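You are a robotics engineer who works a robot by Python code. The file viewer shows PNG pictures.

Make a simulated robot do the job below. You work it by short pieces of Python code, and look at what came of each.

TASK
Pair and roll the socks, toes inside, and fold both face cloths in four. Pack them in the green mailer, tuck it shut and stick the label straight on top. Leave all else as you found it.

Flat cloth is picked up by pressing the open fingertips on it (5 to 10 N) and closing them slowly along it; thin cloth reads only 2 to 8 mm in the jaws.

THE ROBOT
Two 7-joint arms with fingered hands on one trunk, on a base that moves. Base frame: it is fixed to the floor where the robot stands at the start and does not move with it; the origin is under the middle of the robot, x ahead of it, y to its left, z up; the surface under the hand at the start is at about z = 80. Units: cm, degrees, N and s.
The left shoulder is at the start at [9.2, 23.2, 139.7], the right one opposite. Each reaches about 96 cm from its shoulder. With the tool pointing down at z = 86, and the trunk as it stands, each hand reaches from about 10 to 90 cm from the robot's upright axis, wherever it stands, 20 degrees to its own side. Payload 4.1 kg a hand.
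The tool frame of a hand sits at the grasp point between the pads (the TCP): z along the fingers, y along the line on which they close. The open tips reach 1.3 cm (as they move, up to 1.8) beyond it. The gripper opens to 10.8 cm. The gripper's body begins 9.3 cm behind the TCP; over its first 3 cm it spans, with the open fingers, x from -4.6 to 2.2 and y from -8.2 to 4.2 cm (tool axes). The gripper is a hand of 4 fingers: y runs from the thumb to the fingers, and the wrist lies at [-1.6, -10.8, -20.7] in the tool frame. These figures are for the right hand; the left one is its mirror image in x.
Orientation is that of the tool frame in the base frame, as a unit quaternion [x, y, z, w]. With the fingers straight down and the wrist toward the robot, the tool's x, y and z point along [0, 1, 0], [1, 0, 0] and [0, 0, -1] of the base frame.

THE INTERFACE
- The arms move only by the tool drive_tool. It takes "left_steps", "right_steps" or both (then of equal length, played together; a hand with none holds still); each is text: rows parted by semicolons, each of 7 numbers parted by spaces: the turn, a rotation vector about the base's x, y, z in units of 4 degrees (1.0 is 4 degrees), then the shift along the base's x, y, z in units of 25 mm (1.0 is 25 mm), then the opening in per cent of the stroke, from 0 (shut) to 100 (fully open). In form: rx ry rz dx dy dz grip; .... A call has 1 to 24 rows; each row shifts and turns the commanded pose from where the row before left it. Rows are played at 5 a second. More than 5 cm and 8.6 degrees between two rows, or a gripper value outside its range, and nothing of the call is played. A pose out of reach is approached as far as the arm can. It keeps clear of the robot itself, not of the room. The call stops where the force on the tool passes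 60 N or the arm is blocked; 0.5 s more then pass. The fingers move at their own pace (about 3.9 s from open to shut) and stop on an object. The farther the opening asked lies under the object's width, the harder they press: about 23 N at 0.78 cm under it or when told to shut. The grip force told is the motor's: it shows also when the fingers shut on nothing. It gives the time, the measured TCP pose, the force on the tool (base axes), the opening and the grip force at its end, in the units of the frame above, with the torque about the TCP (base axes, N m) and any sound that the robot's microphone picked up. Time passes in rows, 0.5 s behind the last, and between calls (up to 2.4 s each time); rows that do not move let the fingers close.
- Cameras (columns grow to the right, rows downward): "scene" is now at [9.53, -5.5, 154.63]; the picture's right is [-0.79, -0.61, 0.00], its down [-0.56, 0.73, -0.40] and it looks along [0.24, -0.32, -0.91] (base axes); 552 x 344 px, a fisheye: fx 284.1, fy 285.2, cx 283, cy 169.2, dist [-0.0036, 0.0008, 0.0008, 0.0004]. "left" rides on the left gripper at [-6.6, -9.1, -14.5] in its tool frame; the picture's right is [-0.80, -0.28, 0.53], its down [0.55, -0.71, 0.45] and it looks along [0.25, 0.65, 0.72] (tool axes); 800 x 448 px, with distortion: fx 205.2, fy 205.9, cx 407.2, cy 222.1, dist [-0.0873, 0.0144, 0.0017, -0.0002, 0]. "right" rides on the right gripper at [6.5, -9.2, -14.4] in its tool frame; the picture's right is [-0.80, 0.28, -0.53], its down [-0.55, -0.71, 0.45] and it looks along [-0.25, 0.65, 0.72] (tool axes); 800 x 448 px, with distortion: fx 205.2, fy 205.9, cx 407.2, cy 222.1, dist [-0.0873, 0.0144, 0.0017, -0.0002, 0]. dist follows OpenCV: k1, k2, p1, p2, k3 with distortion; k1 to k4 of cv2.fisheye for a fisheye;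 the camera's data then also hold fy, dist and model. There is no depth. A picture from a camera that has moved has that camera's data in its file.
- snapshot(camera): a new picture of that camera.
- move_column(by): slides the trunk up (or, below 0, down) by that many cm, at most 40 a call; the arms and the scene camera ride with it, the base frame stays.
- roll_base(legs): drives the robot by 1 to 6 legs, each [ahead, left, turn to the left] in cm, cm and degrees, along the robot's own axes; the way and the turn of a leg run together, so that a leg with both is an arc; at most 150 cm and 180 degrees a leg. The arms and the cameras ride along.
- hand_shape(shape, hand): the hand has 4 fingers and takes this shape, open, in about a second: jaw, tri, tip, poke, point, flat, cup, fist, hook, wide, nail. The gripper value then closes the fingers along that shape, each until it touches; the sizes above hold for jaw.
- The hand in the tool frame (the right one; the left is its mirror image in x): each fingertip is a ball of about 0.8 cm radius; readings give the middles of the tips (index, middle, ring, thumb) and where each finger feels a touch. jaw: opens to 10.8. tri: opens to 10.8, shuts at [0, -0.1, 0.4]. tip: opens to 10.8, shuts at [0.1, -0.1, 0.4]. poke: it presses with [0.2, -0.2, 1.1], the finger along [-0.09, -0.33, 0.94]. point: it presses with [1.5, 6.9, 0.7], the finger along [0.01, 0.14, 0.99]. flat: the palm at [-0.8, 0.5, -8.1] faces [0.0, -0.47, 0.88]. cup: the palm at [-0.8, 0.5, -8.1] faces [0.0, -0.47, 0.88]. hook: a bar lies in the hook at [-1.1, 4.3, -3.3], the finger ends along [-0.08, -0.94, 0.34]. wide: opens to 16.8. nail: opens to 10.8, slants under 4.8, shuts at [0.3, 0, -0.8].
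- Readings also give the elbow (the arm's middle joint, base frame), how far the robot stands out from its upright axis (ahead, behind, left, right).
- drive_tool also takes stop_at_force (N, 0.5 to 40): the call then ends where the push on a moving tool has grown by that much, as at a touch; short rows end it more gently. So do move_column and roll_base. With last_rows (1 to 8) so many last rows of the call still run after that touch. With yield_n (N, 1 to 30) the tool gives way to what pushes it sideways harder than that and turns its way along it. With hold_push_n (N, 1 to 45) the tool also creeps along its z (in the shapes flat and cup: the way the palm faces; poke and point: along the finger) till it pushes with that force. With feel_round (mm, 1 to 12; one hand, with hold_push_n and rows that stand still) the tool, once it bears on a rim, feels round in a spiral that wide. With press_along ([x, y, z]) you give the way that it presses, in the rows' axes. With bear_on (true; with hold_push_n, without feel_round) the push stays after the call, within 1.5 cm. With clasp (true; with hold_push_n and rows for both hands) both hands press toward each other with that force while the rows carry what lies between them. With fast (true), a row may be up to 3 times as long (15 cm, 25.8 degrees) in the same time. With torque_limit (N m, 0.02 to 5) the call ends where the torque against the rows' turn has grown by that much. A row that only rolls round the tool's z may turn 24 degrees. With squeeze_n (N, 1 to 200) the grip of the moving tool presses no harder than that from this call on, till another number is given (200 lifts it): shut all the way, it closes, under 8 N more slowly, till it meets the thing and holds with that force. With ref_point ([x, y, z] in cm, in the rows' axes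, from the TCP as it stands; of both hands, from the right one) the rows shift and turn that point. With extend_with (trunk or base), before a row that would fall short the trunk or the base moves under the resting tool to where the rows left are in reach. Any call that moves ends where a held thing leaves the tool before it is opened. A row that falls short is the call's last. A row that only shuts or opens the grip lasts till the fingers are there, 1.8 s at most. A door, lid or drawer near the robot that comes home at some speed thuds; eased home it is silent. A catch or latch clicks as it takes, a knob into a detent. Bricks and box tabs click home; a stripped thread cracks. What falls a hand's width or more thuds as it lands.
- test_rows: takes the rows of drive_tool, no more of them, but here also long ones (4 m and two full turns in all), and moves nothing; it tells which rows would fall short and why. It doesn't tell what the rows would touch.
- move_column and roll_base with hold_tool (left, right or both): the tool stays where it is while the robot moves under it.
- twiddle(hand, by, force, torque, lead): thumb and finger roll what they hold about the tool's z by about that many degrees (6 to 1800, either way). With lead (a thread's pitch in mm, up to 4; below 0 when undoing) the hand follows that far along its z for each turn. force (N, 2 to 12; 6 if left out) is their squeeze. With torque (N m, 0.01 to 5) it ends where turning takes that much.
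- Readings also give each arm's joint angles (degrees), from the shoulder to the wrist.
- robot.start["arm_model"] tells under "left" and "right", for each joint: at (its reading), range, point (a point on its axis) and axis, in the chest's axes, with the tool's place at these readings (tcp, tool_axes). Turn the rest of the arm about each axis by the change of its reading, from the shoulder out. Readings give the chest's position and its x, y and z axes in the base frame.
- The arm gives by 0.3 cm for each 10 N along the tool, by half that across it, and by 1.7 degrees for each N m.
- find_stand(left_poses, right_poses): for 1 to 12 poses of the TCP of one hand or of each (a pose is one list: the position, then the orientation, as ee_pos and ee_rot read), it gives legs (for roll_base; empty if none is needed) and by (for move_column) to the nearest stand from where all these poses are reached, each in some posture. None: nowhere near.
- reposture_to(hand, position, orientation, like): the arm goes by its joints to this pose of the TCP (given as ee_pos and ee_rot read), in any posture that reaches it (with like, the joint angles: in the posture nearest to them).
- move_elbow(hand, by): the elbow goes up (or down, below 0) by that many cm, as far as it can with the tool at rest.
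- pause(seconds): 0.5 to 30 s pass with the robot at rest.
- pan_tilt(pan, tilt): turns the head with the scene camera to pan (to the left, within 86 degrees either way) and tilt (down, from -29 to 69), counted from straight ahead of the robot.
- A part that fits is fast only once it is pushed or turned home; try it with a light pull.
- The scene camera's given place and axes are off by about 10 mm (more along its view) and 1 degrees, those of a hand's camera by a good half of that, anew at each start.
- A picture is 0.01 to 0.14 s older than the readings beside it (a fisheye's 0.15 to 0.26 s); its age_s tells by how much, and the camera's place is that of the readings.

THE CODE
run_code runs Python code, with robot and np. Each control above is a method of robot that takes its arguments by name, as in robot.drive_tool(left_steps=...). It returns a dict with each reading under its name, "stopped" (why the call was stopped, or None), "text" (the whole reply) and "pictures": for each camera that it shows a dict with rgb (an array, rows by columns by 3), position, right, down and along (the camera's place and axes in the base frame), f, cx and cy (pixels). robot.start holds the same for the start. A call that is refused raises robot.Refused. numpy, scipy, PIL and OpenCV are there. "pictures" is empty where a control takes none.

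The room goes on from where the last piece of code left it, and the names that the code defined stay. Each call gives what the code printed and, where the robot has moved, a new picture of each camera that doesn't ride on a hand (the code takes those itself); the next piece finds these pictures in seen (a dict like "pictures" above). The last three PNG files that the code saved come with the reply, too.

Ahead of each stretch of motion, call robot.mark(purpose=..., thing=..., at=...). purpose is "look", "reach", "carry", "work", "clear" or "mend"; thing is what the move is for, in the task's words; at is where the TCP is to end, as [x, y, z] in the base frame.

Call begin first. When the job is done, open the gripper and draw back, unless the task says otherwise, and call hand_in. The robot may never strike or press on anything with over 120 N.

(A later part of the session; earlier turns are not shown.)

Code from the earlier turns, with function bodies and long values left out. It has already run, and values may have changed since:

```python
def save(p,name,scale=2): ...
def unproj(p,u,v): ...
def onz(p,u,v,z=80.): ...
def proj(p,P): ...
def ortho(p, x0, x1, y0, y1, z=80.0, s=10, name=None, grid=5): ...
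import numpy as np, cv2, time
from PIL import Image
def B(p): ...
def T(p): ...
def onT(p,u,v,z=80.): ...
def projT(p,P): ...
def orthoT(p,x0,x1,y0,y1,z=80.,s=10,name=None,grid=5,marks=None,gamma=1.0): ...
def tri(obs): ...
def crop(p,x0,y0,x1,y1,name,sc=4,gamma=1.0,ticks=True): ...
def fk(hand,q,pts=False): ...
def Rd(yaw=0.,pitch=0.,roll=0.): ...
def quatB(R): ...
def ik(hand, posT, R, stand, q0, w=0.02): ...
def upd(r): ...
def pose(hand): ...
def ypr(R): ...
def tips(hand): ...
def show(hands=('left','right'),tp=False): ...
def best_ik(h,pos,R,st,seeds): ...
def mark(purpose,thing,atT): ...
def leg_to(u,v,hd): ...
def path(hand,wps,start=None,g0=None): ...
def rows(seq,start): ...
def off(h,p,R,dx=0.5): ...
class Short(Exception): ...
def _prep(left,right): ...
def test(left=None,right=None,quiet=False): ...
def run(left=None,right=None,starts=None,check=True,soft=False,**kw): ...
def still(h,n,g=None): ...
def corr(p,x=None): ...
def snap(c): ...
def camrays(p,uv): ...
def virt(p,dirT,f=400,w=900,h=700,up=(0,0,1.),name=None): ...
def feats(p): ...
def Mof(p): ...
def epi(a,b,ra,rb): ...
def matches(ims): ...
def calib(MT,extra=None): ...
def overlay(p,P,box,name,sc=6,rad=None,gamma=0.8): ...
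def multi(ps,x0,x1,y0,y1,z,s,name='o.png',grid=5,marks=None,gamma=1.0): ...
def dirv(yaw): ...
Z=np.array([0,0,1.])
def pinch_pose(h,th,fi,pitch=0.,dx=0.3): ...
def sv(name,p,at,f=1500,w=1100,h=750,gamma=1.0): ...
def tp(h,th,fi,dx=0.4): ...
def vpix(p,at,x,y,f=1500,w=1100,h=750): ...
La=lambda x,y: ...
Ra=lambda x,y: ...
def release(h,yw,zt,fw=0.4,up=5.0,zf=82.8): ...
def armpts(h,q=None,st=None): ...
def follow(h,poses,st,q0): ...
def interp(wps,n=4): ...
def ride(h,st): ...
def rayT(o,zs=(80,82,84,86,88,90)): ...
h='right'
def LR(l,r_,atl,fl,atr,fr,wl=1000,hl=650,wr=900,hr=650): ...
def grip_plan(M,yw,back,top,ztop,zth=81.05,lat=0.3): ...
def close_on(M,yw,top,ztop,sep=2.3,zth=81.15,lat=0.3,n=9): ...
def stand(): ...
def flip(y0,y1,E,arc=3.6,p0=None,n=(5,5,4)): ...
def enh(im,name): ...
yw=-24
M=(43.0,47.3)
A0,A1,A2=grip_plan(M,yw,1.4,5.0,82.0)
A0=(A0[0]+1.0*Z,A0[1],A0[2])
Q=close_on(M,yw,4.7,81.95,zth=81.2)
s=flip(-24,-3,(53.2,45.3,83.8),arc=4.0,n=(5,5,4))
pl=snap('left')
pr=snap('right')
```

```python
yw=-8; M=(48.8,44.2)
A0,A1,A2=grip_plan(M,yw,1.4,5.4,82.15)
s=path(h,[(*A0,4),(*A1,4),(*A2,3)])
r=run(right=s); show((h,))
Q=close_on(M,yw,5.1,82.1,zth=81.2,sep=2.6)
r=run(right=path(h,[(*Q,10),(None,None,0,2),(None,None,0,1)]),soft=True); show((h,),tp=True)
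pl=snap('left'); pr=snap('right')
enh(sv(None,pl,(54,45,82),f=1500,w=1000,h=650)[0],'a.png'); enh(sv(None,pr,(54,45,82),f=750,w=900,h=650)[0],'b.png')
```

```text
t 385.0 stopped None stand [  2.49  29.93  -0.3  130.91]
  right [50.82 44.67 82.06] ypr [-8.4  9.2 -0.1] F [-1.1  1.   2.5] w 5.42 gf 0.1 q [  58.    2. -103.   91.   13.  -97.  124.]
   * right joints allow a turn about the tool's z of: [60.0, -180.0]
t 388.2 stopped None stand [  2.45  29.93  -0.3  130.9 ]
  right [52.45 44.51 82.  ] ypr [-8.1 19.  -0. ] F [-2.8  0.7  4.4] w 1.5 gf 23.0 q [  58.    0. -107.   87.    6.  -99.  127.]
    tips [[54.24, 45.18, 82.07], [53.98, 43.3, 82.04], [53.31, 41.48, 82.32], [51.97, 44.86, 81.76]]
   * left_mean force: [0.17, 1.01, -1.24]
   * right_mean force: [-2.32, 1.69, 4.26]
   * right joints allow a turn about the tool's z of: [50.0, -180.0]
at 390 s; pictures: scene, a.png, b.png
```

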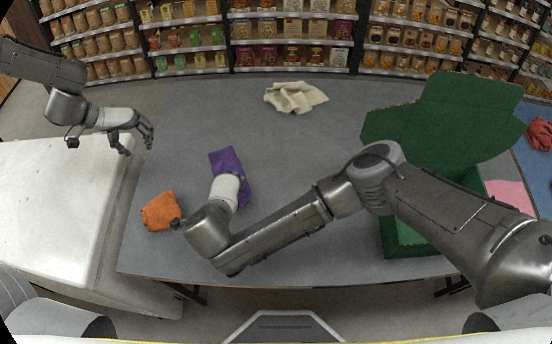

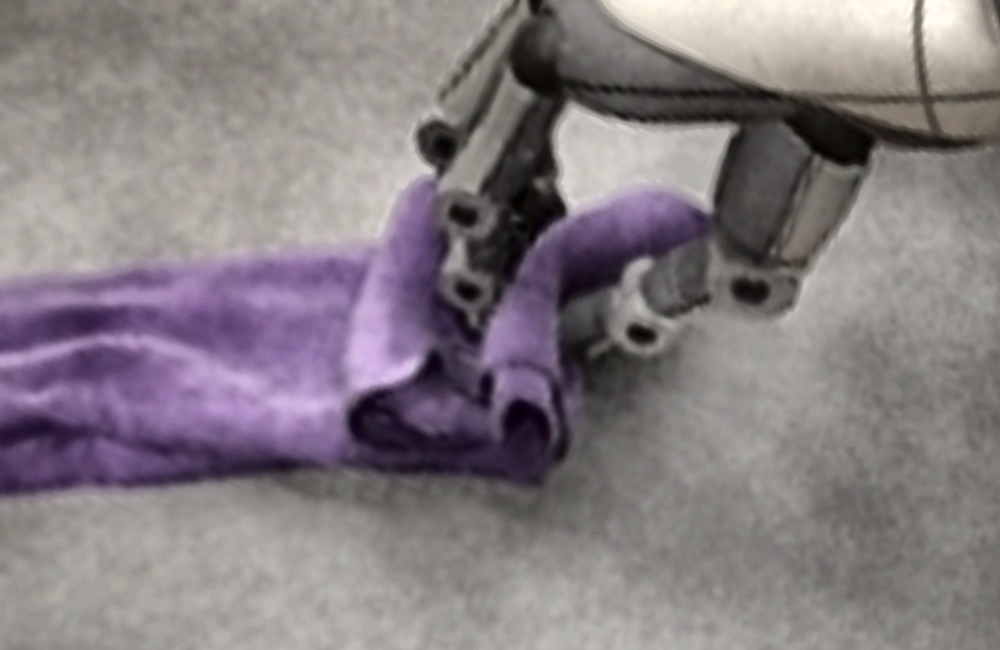

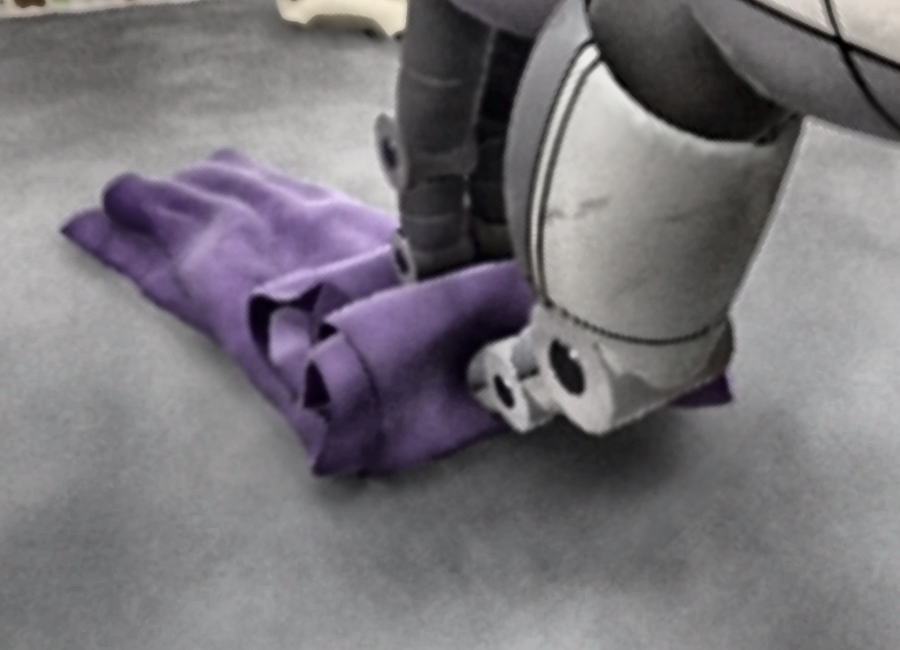

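```python
b=pose(h)[0].copy(); D=dirv(13)
s=path(h,[(b-1.5*D+0.7*Z,Rd(-6,14),0,3),(b-11.3*D+0.9*Z,Rd(2,8),0,7)])
r=run(right=s,soft=True); show((h,))
pl=snap('left'); pr=snap('right')
enh(sv(None,pl,(47,44,82),f=1400,w=1000,h=650)[0],'a.png'); orthoT(pl,33,66,30,58,80.7,22,'c.png')
```

```text
t 395.2 stopped None stand [  2.49  29.9   -0.3  130.78]
  right [41.54 41.89 82.79] ypr [ 2.3  8.  -0.1] F [ 0.2  0.8 -0.7] w 1.06 gf 23.1 q [  56.    6. -110.  109.    7. -103.  124.]
   * right joints allow a turn about the tool's z of: [20.0, -190.0]
at 395 s; pictures: scene, a.png, c.png
```

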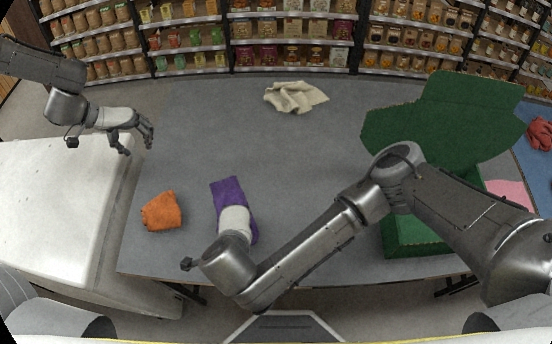

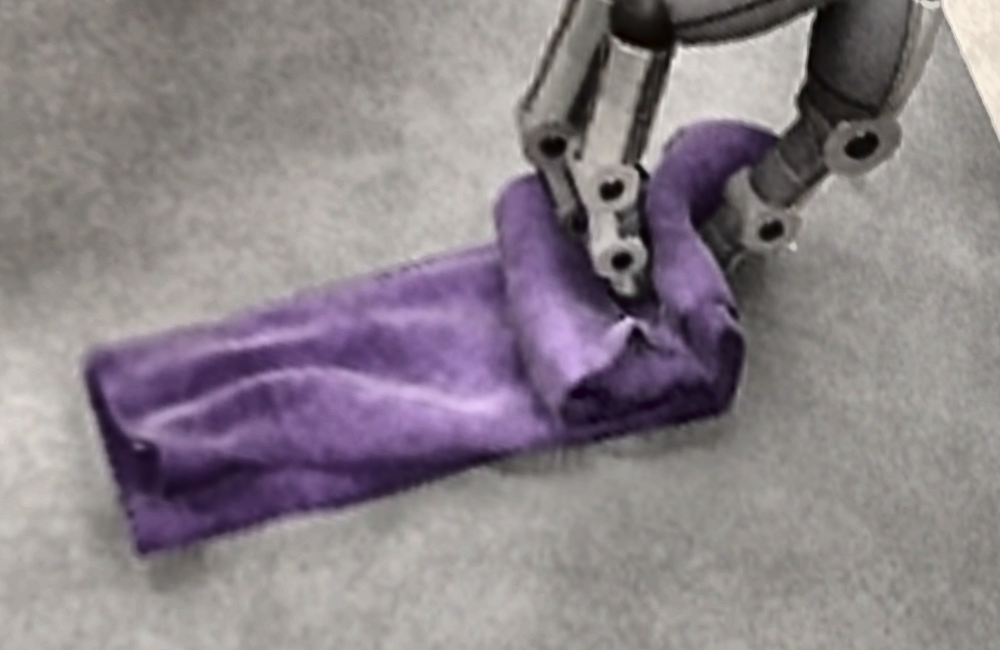

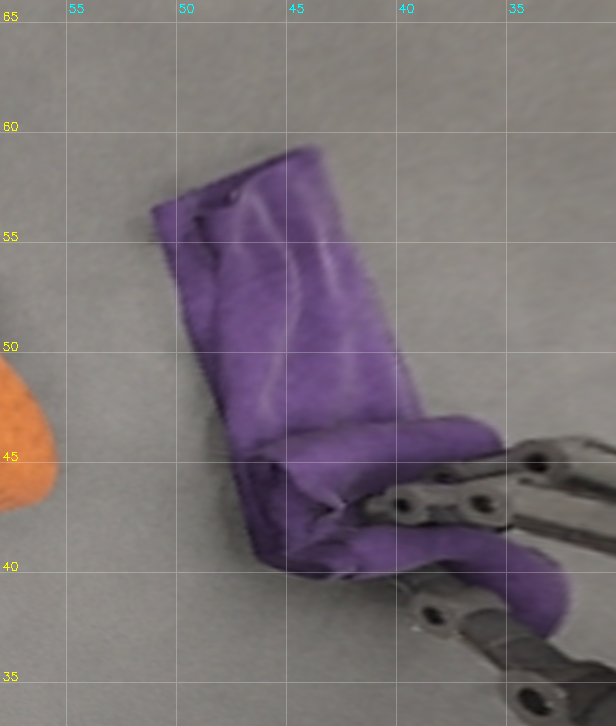

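```python
s=flip(2,20,(52.2,46.2,84.1),arc=4.2,n=(5,5,4))
if test(right=s):
    r=run(right=s,soft=True); show((h,),tp=True)
    pl=snap('left'); pr=snap('right')
    enh(sv(None,pl,(51,46,82),f=1500,w=1000,h=650)[0],'a.png'); enh(sv(None,pr,(51,46,82),f=750,w=900,h=650)[0],'b.png')
```

```text
TEST(14 of 14 rows): every row is in reach
t 398.6 stopped None stand [  2.6   29.94  -0.3  130.92]
  right [52.28 46.24 83.97] ypr [ 20.  -54.    0.1] F [-1.9  1.8  0.3] w 0.69 gf 23.2 q [ 72. -10. -82.  43.  86. -84.  46.]
    tips [[52.38, 47.05, 82.72], [53.01, 45.42, 82.75], [53.59, 43.87, 83.36], [51.57, 46.14, 84.71]]
   * right joints allow a turn about the tool's z of: [10.0, -30.0]
at 400 s; pictures: scene, a.png, b.png
```

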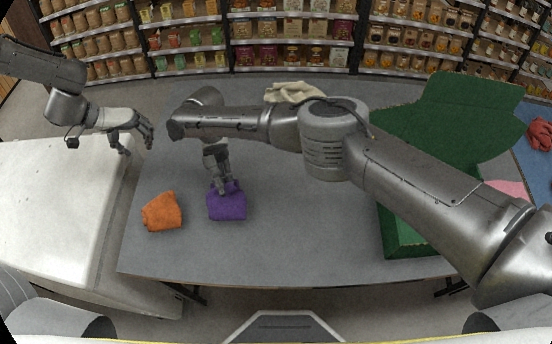

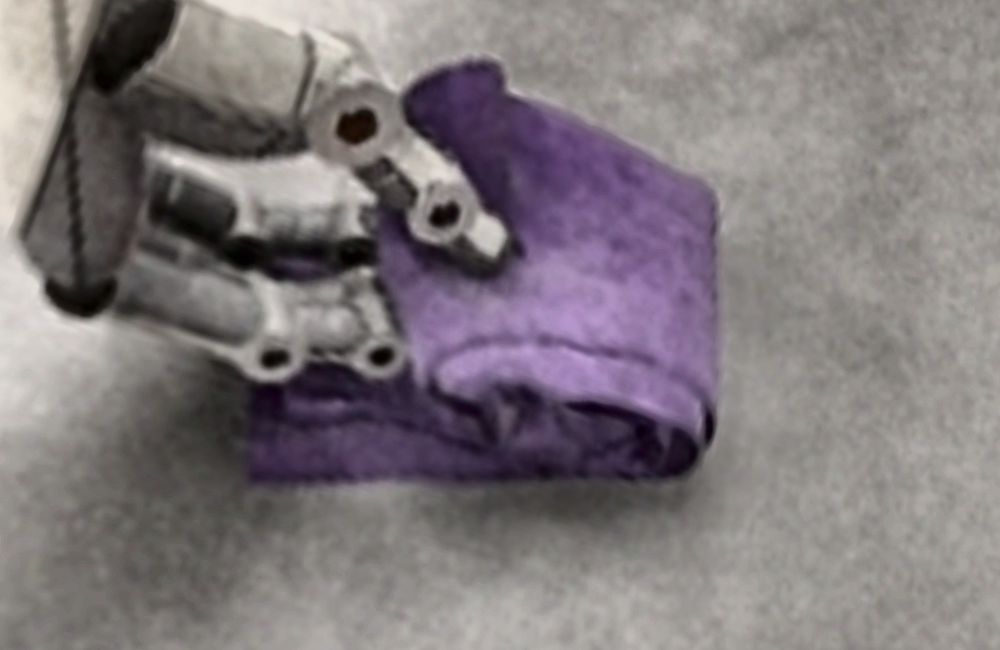

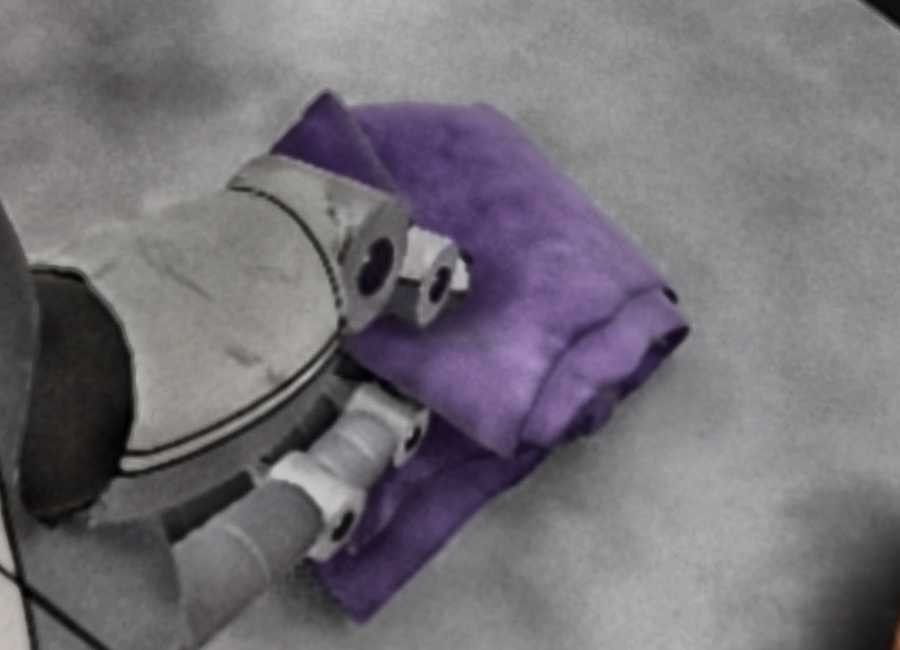

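```python
b=pose(h)[0].copy()
r=run(right=path(h,[(b+1.2*dirv(20)+0.1*Z,Rd(20,-48),0,3)]),soft=True)
r=release(h,20,83.1,fw=1.4,up=5.0,zf=83.0); show((h,),tp=True)
pl=snap('left'); pr=snap('right')
enh(sv(None,pl,(52,46,82),f=1700,w=1000,h=650)[0],'a.png'); enh(sv(None,pr,(52,46,82),f=800,w=900,h=650)[0],'b.png'); orthoT(pl,38,66,33,60,81.0,22,'c.png')
```

```text
t 405.6 stopped None stand [  2.56  29.92  -0.3  130.92]
  right [55.28 47.55 89.  ] ypr [20.2 11.4  0. ] F [-0.2  0.9 -0.1] w 3.7 gf 0.0 q [  69.   11. -103.   99.   11.  -75.  107.]
    tips [[57.49, 49.27, 89.15], [58.0, 47.54, 89.1], [58.67, 45.81, 89.46], [52.87, 46.51, 88.18]]
   * right joints allow a turn about the tool's z of: [90.0, -150.0]
at 406 s; pictures: scene, a.png, b.png, c.png
```

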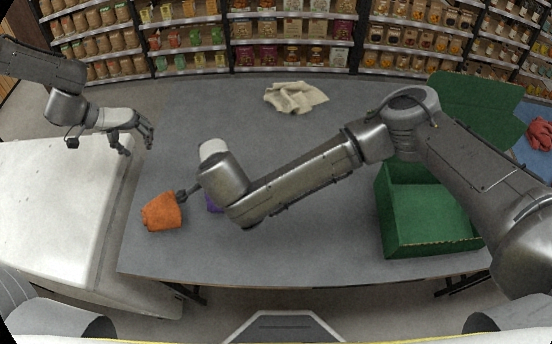

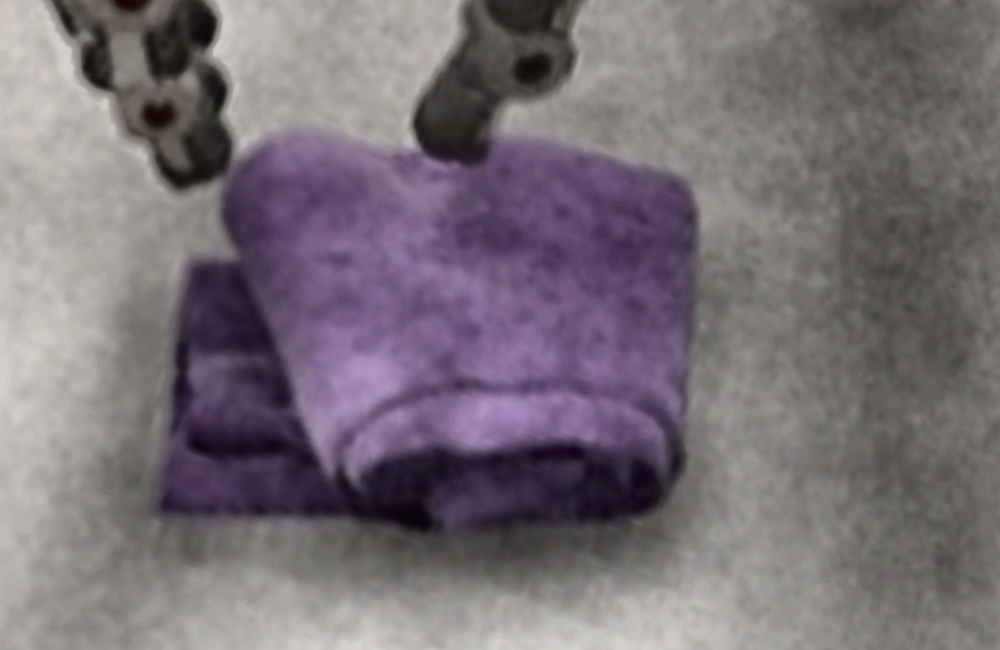

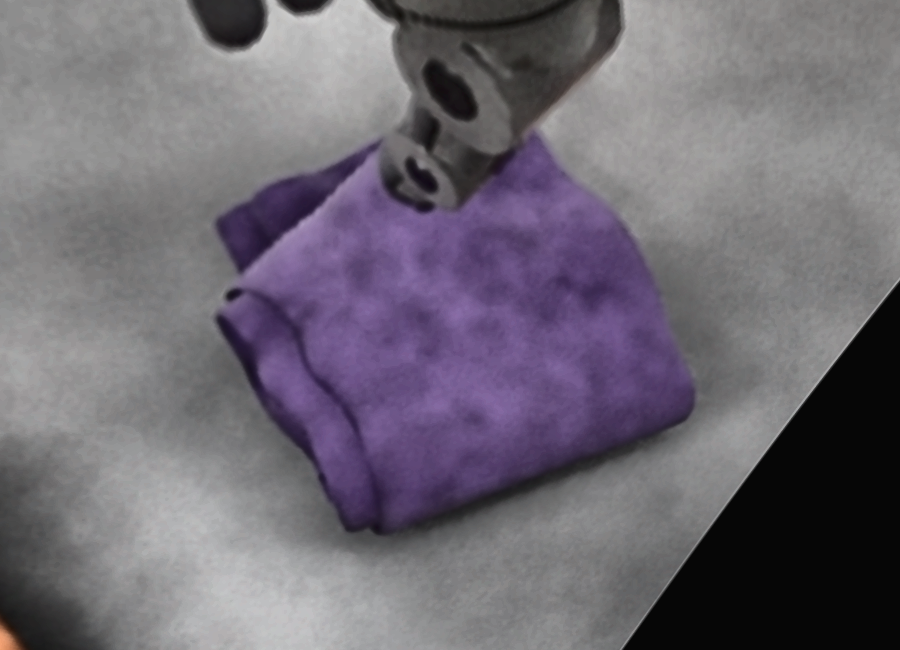

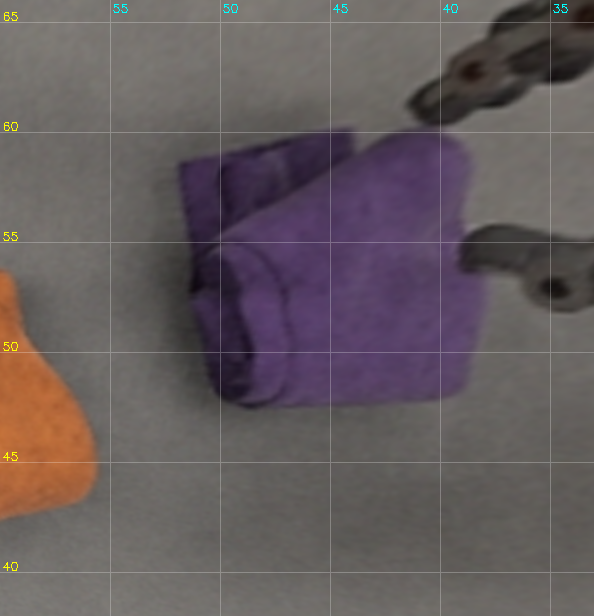

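```python
st=stand()
for z in (102,):
  for rel,yw in [((38,-24),10),((40,-22),0)]:
    q,e,a=ik('right',(st[0]+rel[0],st[1]+rel[1],z),Rd(yw,0),st,[60,30,-105,115,0,-70,110]); print('R',rel,q.round(0),round(e,2),armpts('right',q,st)[0][3].round(0))
    q,e,a=ik('left',(st[0]+rel[0],st[1]-rel[1],z),Rd(-yw,0),st,[60,30,-105,115,0,-70,110]); print('L',rel,q.round(0),round(e,2),armpts('left',q,st)[0][3].round(0))
    q,e,a=ik('left',(st[0]+rel[0],st[1]-rel[1],z),Rd(-yw,0),st,[90,40,-110,110,-130,50,-80]); print('Lf',rel,q.round(0),round(e,2),armpts('left',q,st)[0][3].round(0))
# fold study (right arm, mirror for left): stand at origin
for zc in (131,125,137):
  for su in (2,-3,-8):
    st0=(su,0,0,zc); out=[]
    for nm,W in (('near->far',[((34,-10,81.3),Rd(0,10)),((40,-10,90),Rd(0,-10)),((50,-10,88),Rd(0,-35)),((55,-10,82.5),Rd(0,-45))]),
                 ('far->near',[((54,-10,81.3),Rd(0,-10)),((48,-10,90),Rd(0,10)),((38,-10,88),Rd(0,30)),((33,-10,82.5),Rd(0,40))])):
        o=follow('right',[W[0]]+interp(W),st0,[56,20,-105,109,0,-90,120])
        out.append((nm,round(max(x[1] for x in o),1),o[0][0].round(0).tolist(),o[-1][0].round(0).tolist()))
    print(zc,su,*out)
```

```text
R (38, -24) [  90.   83. -145.  142.  -15.  -43.  122.] 5.42 [ 28. -27. 141.]
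L (38, -24) [  90.   83. -145.  142.  -15.  -44.  122.] 5.71 [ 29.  87. 141.]
Lf (38, -24) [  10.   59.   -8.  142. -131.   88. -139.] 1.84 [ 18.  86. 112.]
R (40, -22) [  96.   70. -145.  142.   -1.  -54.  132.] 6.27 [ 35. -21. 142.]
L (40, -22) [  96.   70. -145.  142.   -1.  -54.  132.] 6.57 [ 36.  81. 142.]
Lf (40, -22) [  27.   61.  -26.  142. -136.   95. -117.] 1.75 [ 26.  85. 115.]
131 2 ('near->far', np.float64(0.0), [42.0, 36.0, -123.0, 128.0, -22.0, -104.0, 126.0], [65.0, 36.0, -91.0, 91.0, 80.0, -68.0, 70.0]) ('far->near', np.float64(0.0), [59.0, 42.0, -102.0, 112.0, 23.0, -67.0, 107.0], [27.0, 32.0, -121.0, 110.0, -58.0, -113.0, 120.0])
131 -3 ('near->far', np.float64(0.0), [46.0, 38.0, -119.0, 126.0, -17.0, -97.0, 125.0], [68.0, 31.0, -91.0, 78.0, 85.0, -68.0, 61.0]) ('far->near', np.float64(0.0), [61.0, 41.0, -100.0, 104.0, 28.0, -62.0, 102.0], [35.0, 31.0, -123.0, 110.0, -49.0, -113.0, 125.0])
131 -8 ('near->far', np.float64(0.0), [49.0, 40.0, -115.0, 122.0, -13.0, -90.0, 124.0], [69.0, 24.0, -90.0, 61.0, 90.0, -69.0, 50.0]) ('far->near', np.float64(0.0), [62.0, 38.0, -98.0, 96.0, 33.0, -58.0, 96.0], [37.0, 34.0, -117.0, 108.0, -47.0, -105.0, 125.0])
125 2 ('near->far', np.float64(4.5), [45.0, 37.0, -121.0, 138.0, -20.0, -111.0, 123.0], [35.0, -21.0, 13.0, 76.0, -22.0, -113.0, 3.0]) ('far->near', np.float64(0.0), [63.0, 46.0, -99.0, 120.0, 28.0, -72.0, 105.0], [25.0, 34.0, -116.0, 120.0, -63.0, -113.0, 109.0])
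125 -3 ('near->far', np.float64(0.0), [49.0, 40.0, -117.0, 136.0, -14.0, -104.0, 122.0], [56.0, 31.0, -63.0, 85.0, 70.0, -91.0, 60.0]) ('far->near', np.float64(0.0), [64.0, 44.0, -96.0, 112.0, 33.0, -67.0, 100.0], [34.0, 35.0, -117.0, 120.0, -54.0, -113.0, 114.0])
125 -8 ('near->far', np.float64(0.0), [52.0, 42.0, -113.0, 132.0, -9.0, -96.0, 121.0], [72.0, 30.0, -86.0, 70.0, 90.0, -75.0, 54.0]) ('far->near', np.float64(0.0), [64.0, 42.0, -92.0, 103.0, 37.0, -64.0, 92.0], [40.0, 36.0, -117.0, 119.0, -47.0, -110.0, 119.0])
137 2 ('near->far', np.float64(0.0), [40.0, 34.0, -124.0, 117.0, -23.0, -97.0, 130.0], [64.0, 31.0, -97.0, 83.0, 81.0, -61.0, 67.0]) ('far->near', np.float64(0.0), [55.0, 38.0, -105.0, 103.0, 19.0, -62.0, 109.0], [28.0, 27.0, -126.0, 99.0, -51.0, -113.0, 131.0])
137 -3 ('near->far', np.float64(0.0), [43.0, 35.0, -120.0, 115.0, -19.0, -91.0, 129.0], [65.0, 26.0, -96.0, 68.0, 87.0, -62.0, 56.0]) ('far->near', np.float64(0.0), [57.0, 36.0, -103.0, 95.0, 24.0, -57.0, 103.0], [31.0, 29.0, -121.0, 98.0, -50.0, -106.0, 130.0])
137 -8 ('near->far', np.float64(0.0), [46.0, 36.0, -117.0, 112.0, -15.0, -85.0, 128.0], [66.0, 17.0, -92.0, 47.0, 92.0, -65.0, 42.0]) ('far->near', np.float64(0.0), [59.0, 33.0, -101.0, 86.0, 30.0, -52.0, 97.0], [32.0, 31.0, -116.0, 96.0, -49.0, -99.0, 130.0])
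at 406 s; pictures: none, as the robot has not moved
```

```python
st=stand()
for rel,yw,pt in [((45,-16,97),5,-5),((46,-18,97),5,-5),((47,-20,97),5,0),((48,-22,97),10,0)]:
    q,e,a=ik('right',(st[0]+rel[0],st[1]+rel[1],rel[2]),Rd(yw,pt),st,[65,40,-110,125,5,-75,115]); print('R',rel,q.round(0),round(e,2),armpts('right',q,st)[0][3].round(0))
    ql,e,a=ik('left',(st[0]+rel[0],st[1]-rel[1],rel[2]),Rd(-yw,pt),st,[65,40,-110,125,5,-75,115]); print('L',rel,ql.round(0),round(e,2),armpts('left',ql,st)[0][3].round(0))
    s=path('right',[((52,40,96),Rd(15,5),35,4),((st[0]+rel[0],st[1]+rel[1],rel[2]),Rd(yw,pt),35,10)]); test(right=s)
```

```text
R (45, -16, 97) [  97.   55. -138.  142.   13.  -62.  133.] 0.0 [ 43. -13. 141.]
L (45, -16, 97) [ 100.   52. -142.  142.   12.  -61.  137.] 0.01 [ 44.  72. 143.]
TEST(14 of 14 rows): every row is in reach
R (46, -18, 97) [  83.   64. -121.  142.   17.  -66.  116.] 0.0 [ 39. -20. 136.]
L (46, -18, 97) [  88.   62. -128.  142.   16.  -64.  121.] 0.0 [ 40.  78. 138.]
TEST(14 of 14 rows): every row is in reach
R (47, -20, 97) [  71.   69. -111.  142.   11.  -68.  109.] 0.0 [ 35. -23. 132.]
L (47, -20, 97) [  76.   68. -118.  142.   10.  -68.  114.] 0.0 [ 37.  82. 133.]
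TEST(14 of 14 rows): every row is in reach
R (48, -22, 97) [  72.   73. -113.  139.   10.  -59.  104.] 0.0 [ 33. -25. 133.]
L (48, -22, 97) [  71.   73. -113.  140.   10.  -60.  104.] 0.0 [ 34.  85. 133.]
TEST(14 of 14 rows): every row is in reach
at 406 s; pictures: scene
```

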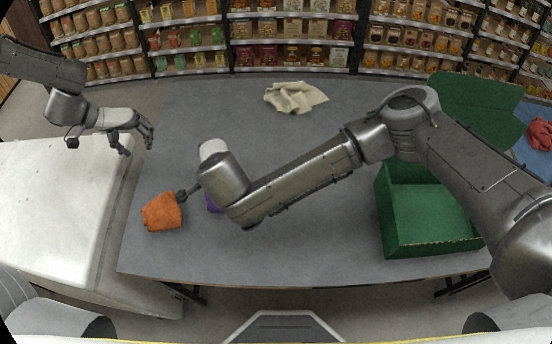

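```python
mark('clear','purple roll',(47.5,14,97))
s=path('right',[((52,42,96),Rd(15,5),35,4),((47.3,14,97),Rd(5,-4),35,10)])
r=run(right=s); show(('right',))
mark('reach','pink face cloth',(50,51,99))
tgt=np.array([50.,51,99]); ql,e,a=ik('left',tgt,Rd(-8,0),stand(),[71,73,-113,140,10,-60,104]); print(ql.round(0),e)
try:
    r=upd(robot.reposture_to(hand='left',position=B(tgt).tolist(),orientation=quatB(Rd(-8,0)).tolist(),like=ql.tolist()))
except robot.Refused as ex: print('refused',ex)
show()
pr=snap('right'); ps=snap('scene')
Image.fromarray(pr['rgb']).resize((1400,784),Image.LANCZOS).save('a.png')
```

```text
t 409.4 stopped None stand [  2.52  29.69  -0.3  130.92]
  right [47.35 13.8  96.97] ypr [ 4.6 -4.  -0.1] F [-1.1  1.  -0.2] w 3.78 gf 0.1 q [  86.   59. -126.  144.   15.  -70.  124.]
   * right joints allow a turn about the tool's z of: [60.0, -360.0]
[  88.   70. -130.  142.    8.  -59.  117.] 0.0035622547346583554
t 413.6 stopped None stand [  2.48  29.7   -0.3  130.88]
  left [49.96 50.95 99.09] ypr [-7.9 -0.   0. ] F [-0.9 -0.3 -1.5] w 4.35 gf 0.1 q [  86.   72. -126.  143.    8.  -61.  114.]
  right [47.35 13.84 97.03] ypr [ 4.8 -4.  -0.1] F [-0.6  0.9 -2.1] w 3.78 gf 0.1 q [  86.   59. -126.  144.   15.  -70.  124.]
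at 414 s; pictures: scene, a.png
```

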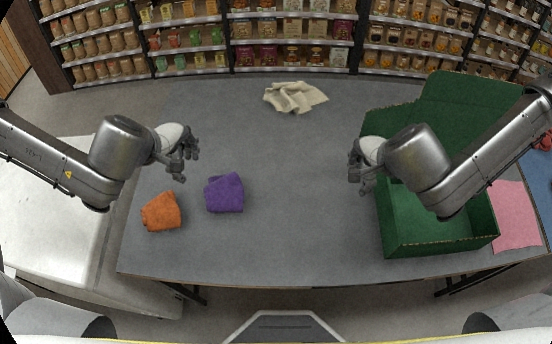

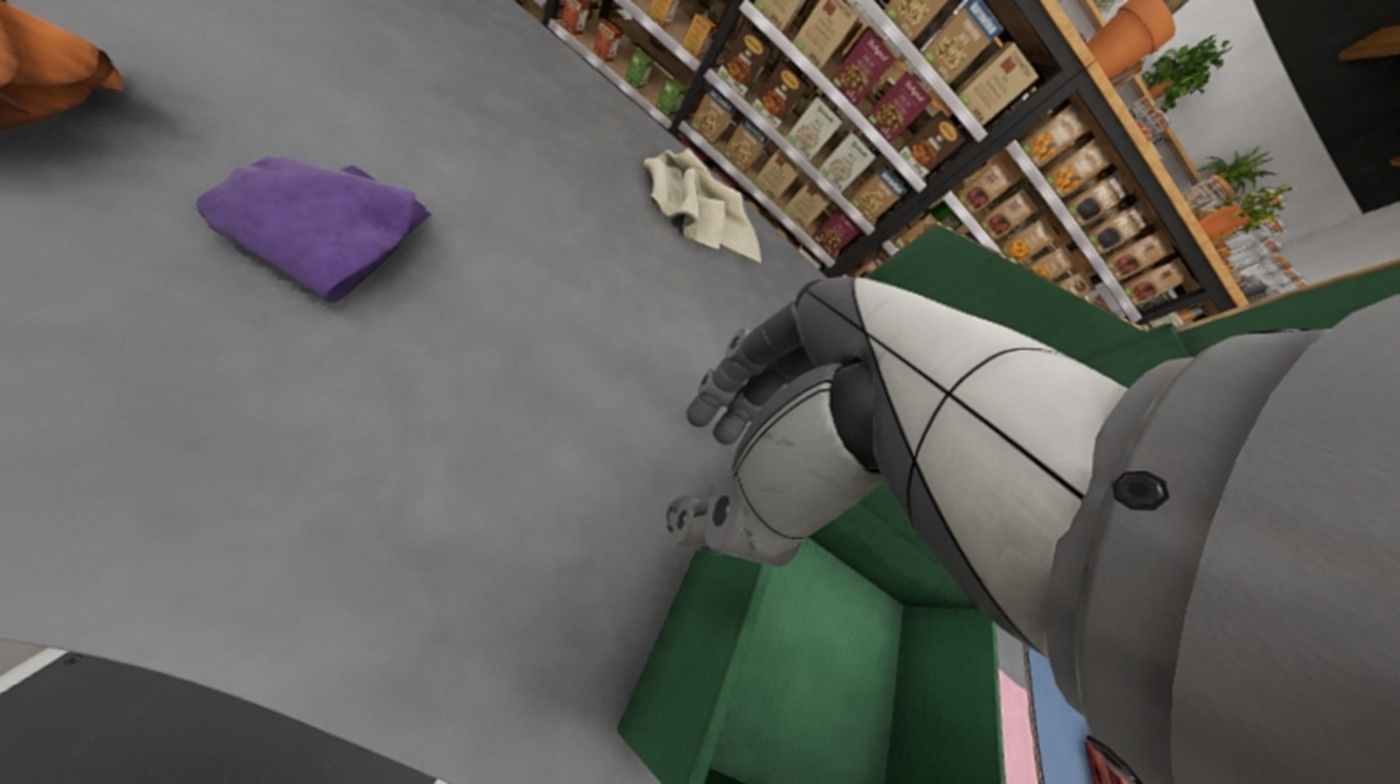

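```python
mark('look','second face cloth and label',pose('right')[0])
r=upd(robot.pan_tilt(pan=-62,tilt=48))
ps=snap('scene'); Image.fromarray(ps['rgb']).resize((1656,1032),Image.LANCZOS).save('a.png')
orthoT(ps,-20,110,-190,10,80.2,6,'b.png',grid=10)
```

```text
at 415 s; pictures: scene, a.png, b.png
```

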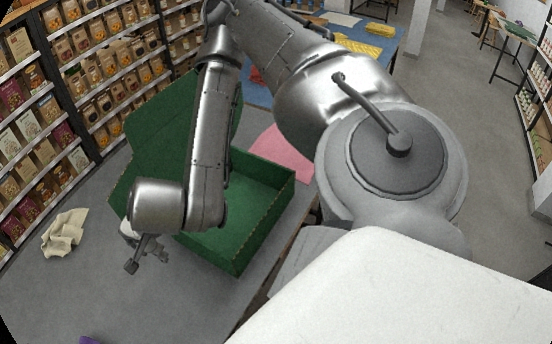

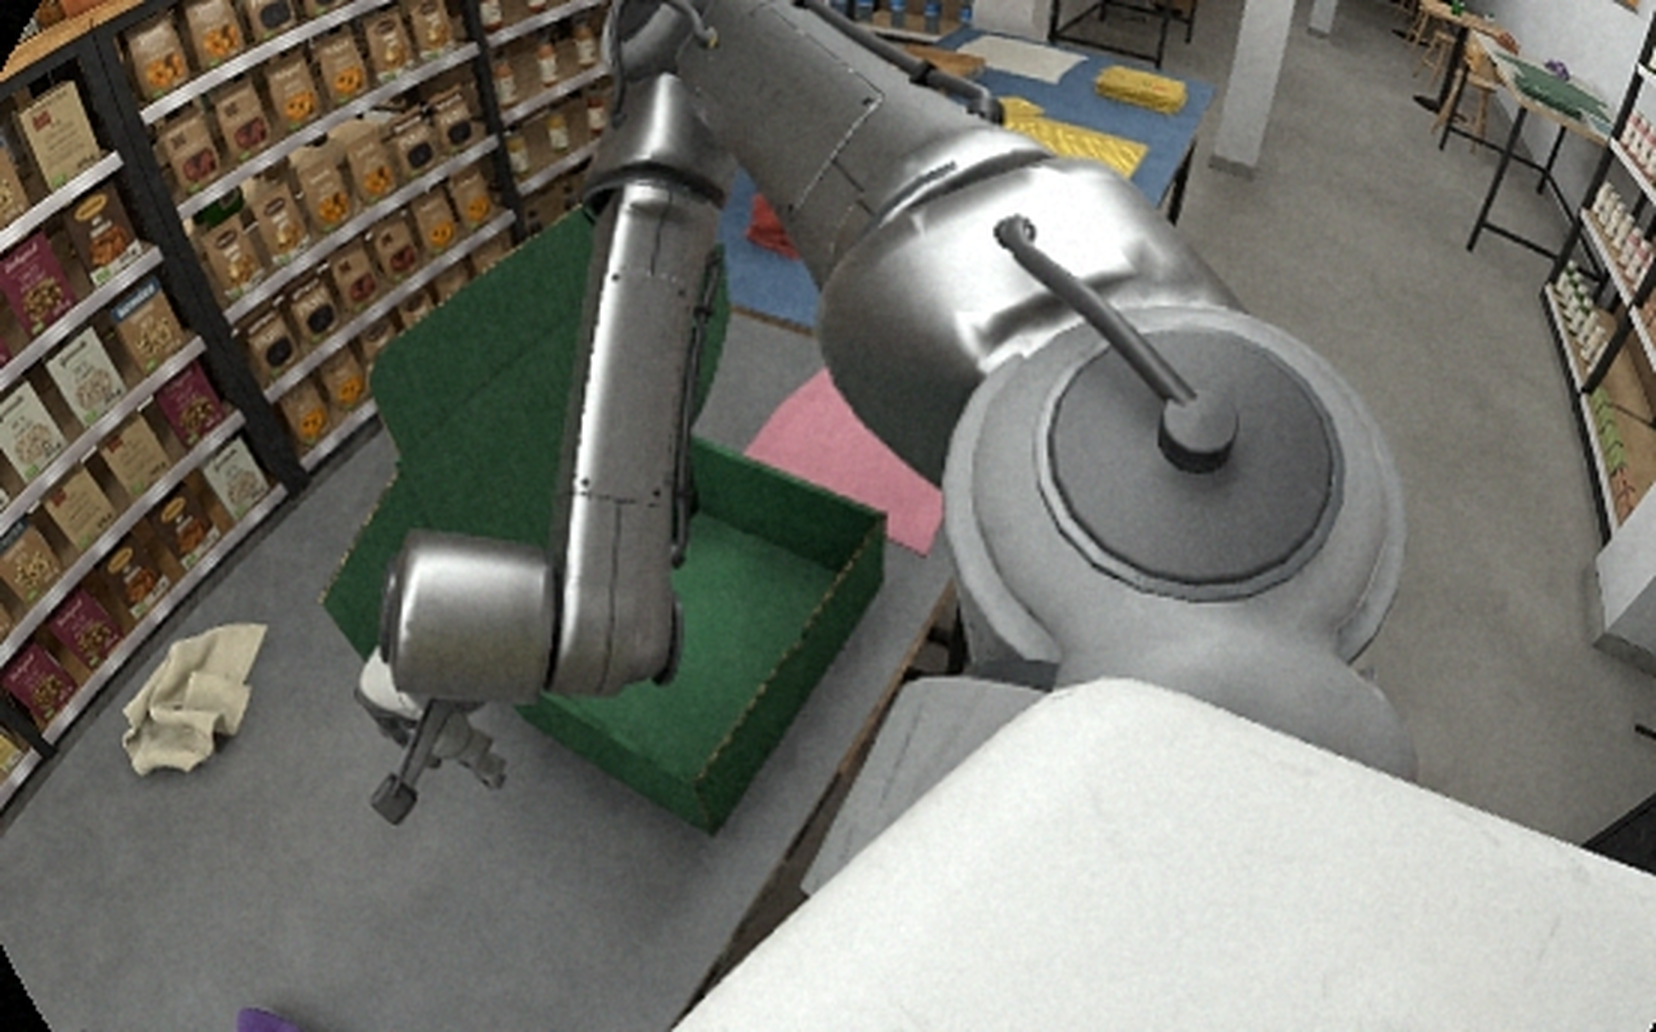

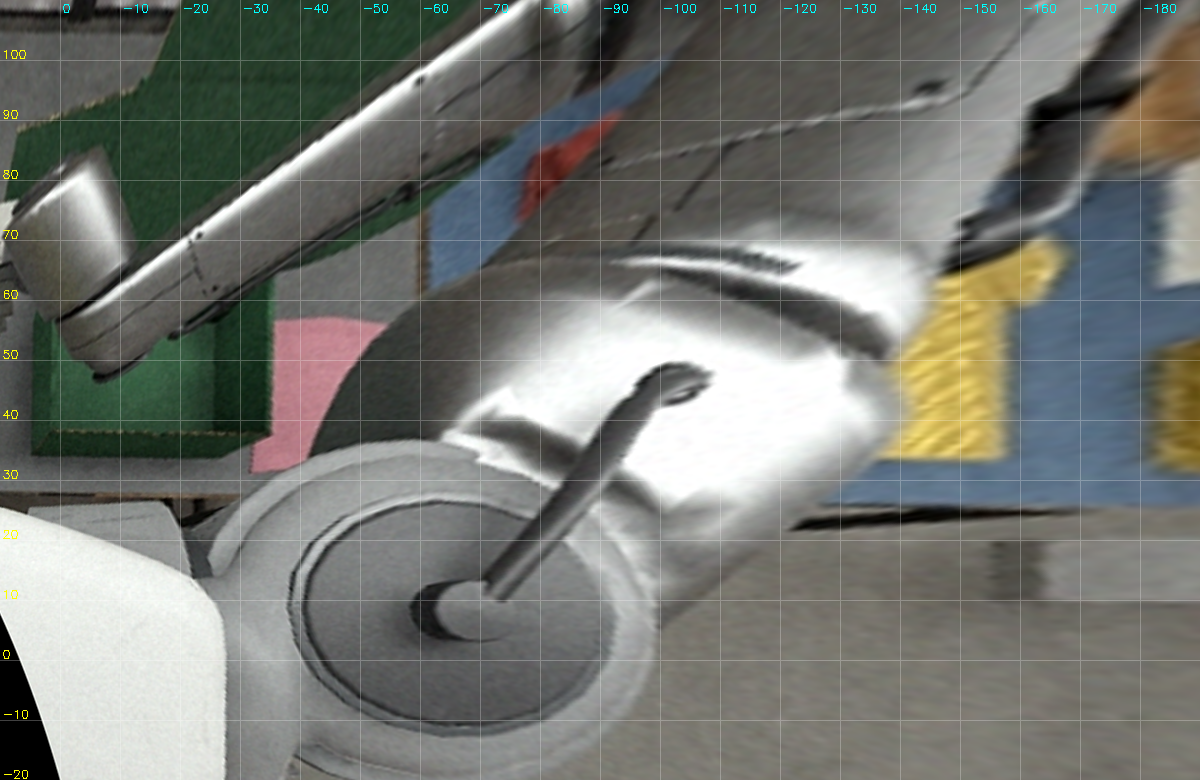

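```python
mark('reach','pink face cloth',(40,-61,97))
lg=leg_to(-4.5,-45,0); print(lg)
r=upd(robot.roll_base(legs=[lg])); 
r=upd(robot.pan_tilt(pan=-12,tilt=54)); show()
ps=snap('scene'); pl=snap('left'); pr=snap('right')
Image.fromarray(ps['rgb']).resize((1656,1032),Image.LANCZOS).save('a.png')
Image.fromarray(pr['rgb']).resize((1400,784),Image.LANCZOS).save('b.png')
Image.fromarray(pl['rgb']).resize((1400,784),Image.LANCZOS).save('c.png')
```

```text
[-6.39, -74.37, 0.3]
t 421.2 stopped None stand [ -4.28 -44.69  -0.2  130.88]
  left [ 43.19 -23.27  99.03] ypr [-7.7  0.1  0.1] F [-2.1  0.4  0.5] w 4.35 gf 0.1 q [  85.   72. -126.  143.    8.  -61.  114.]
  right [ 40.65 -60.39  97.03] ypr [ 5.1 -4.  -0.1] F [-0.5  0.1 -2.2] w 3.78 gf 0.1 q [  86.   59. -126.  144.   15.  -70.  124.]
at 421 s; pictures: scene, a.png, b.png, c.png
```

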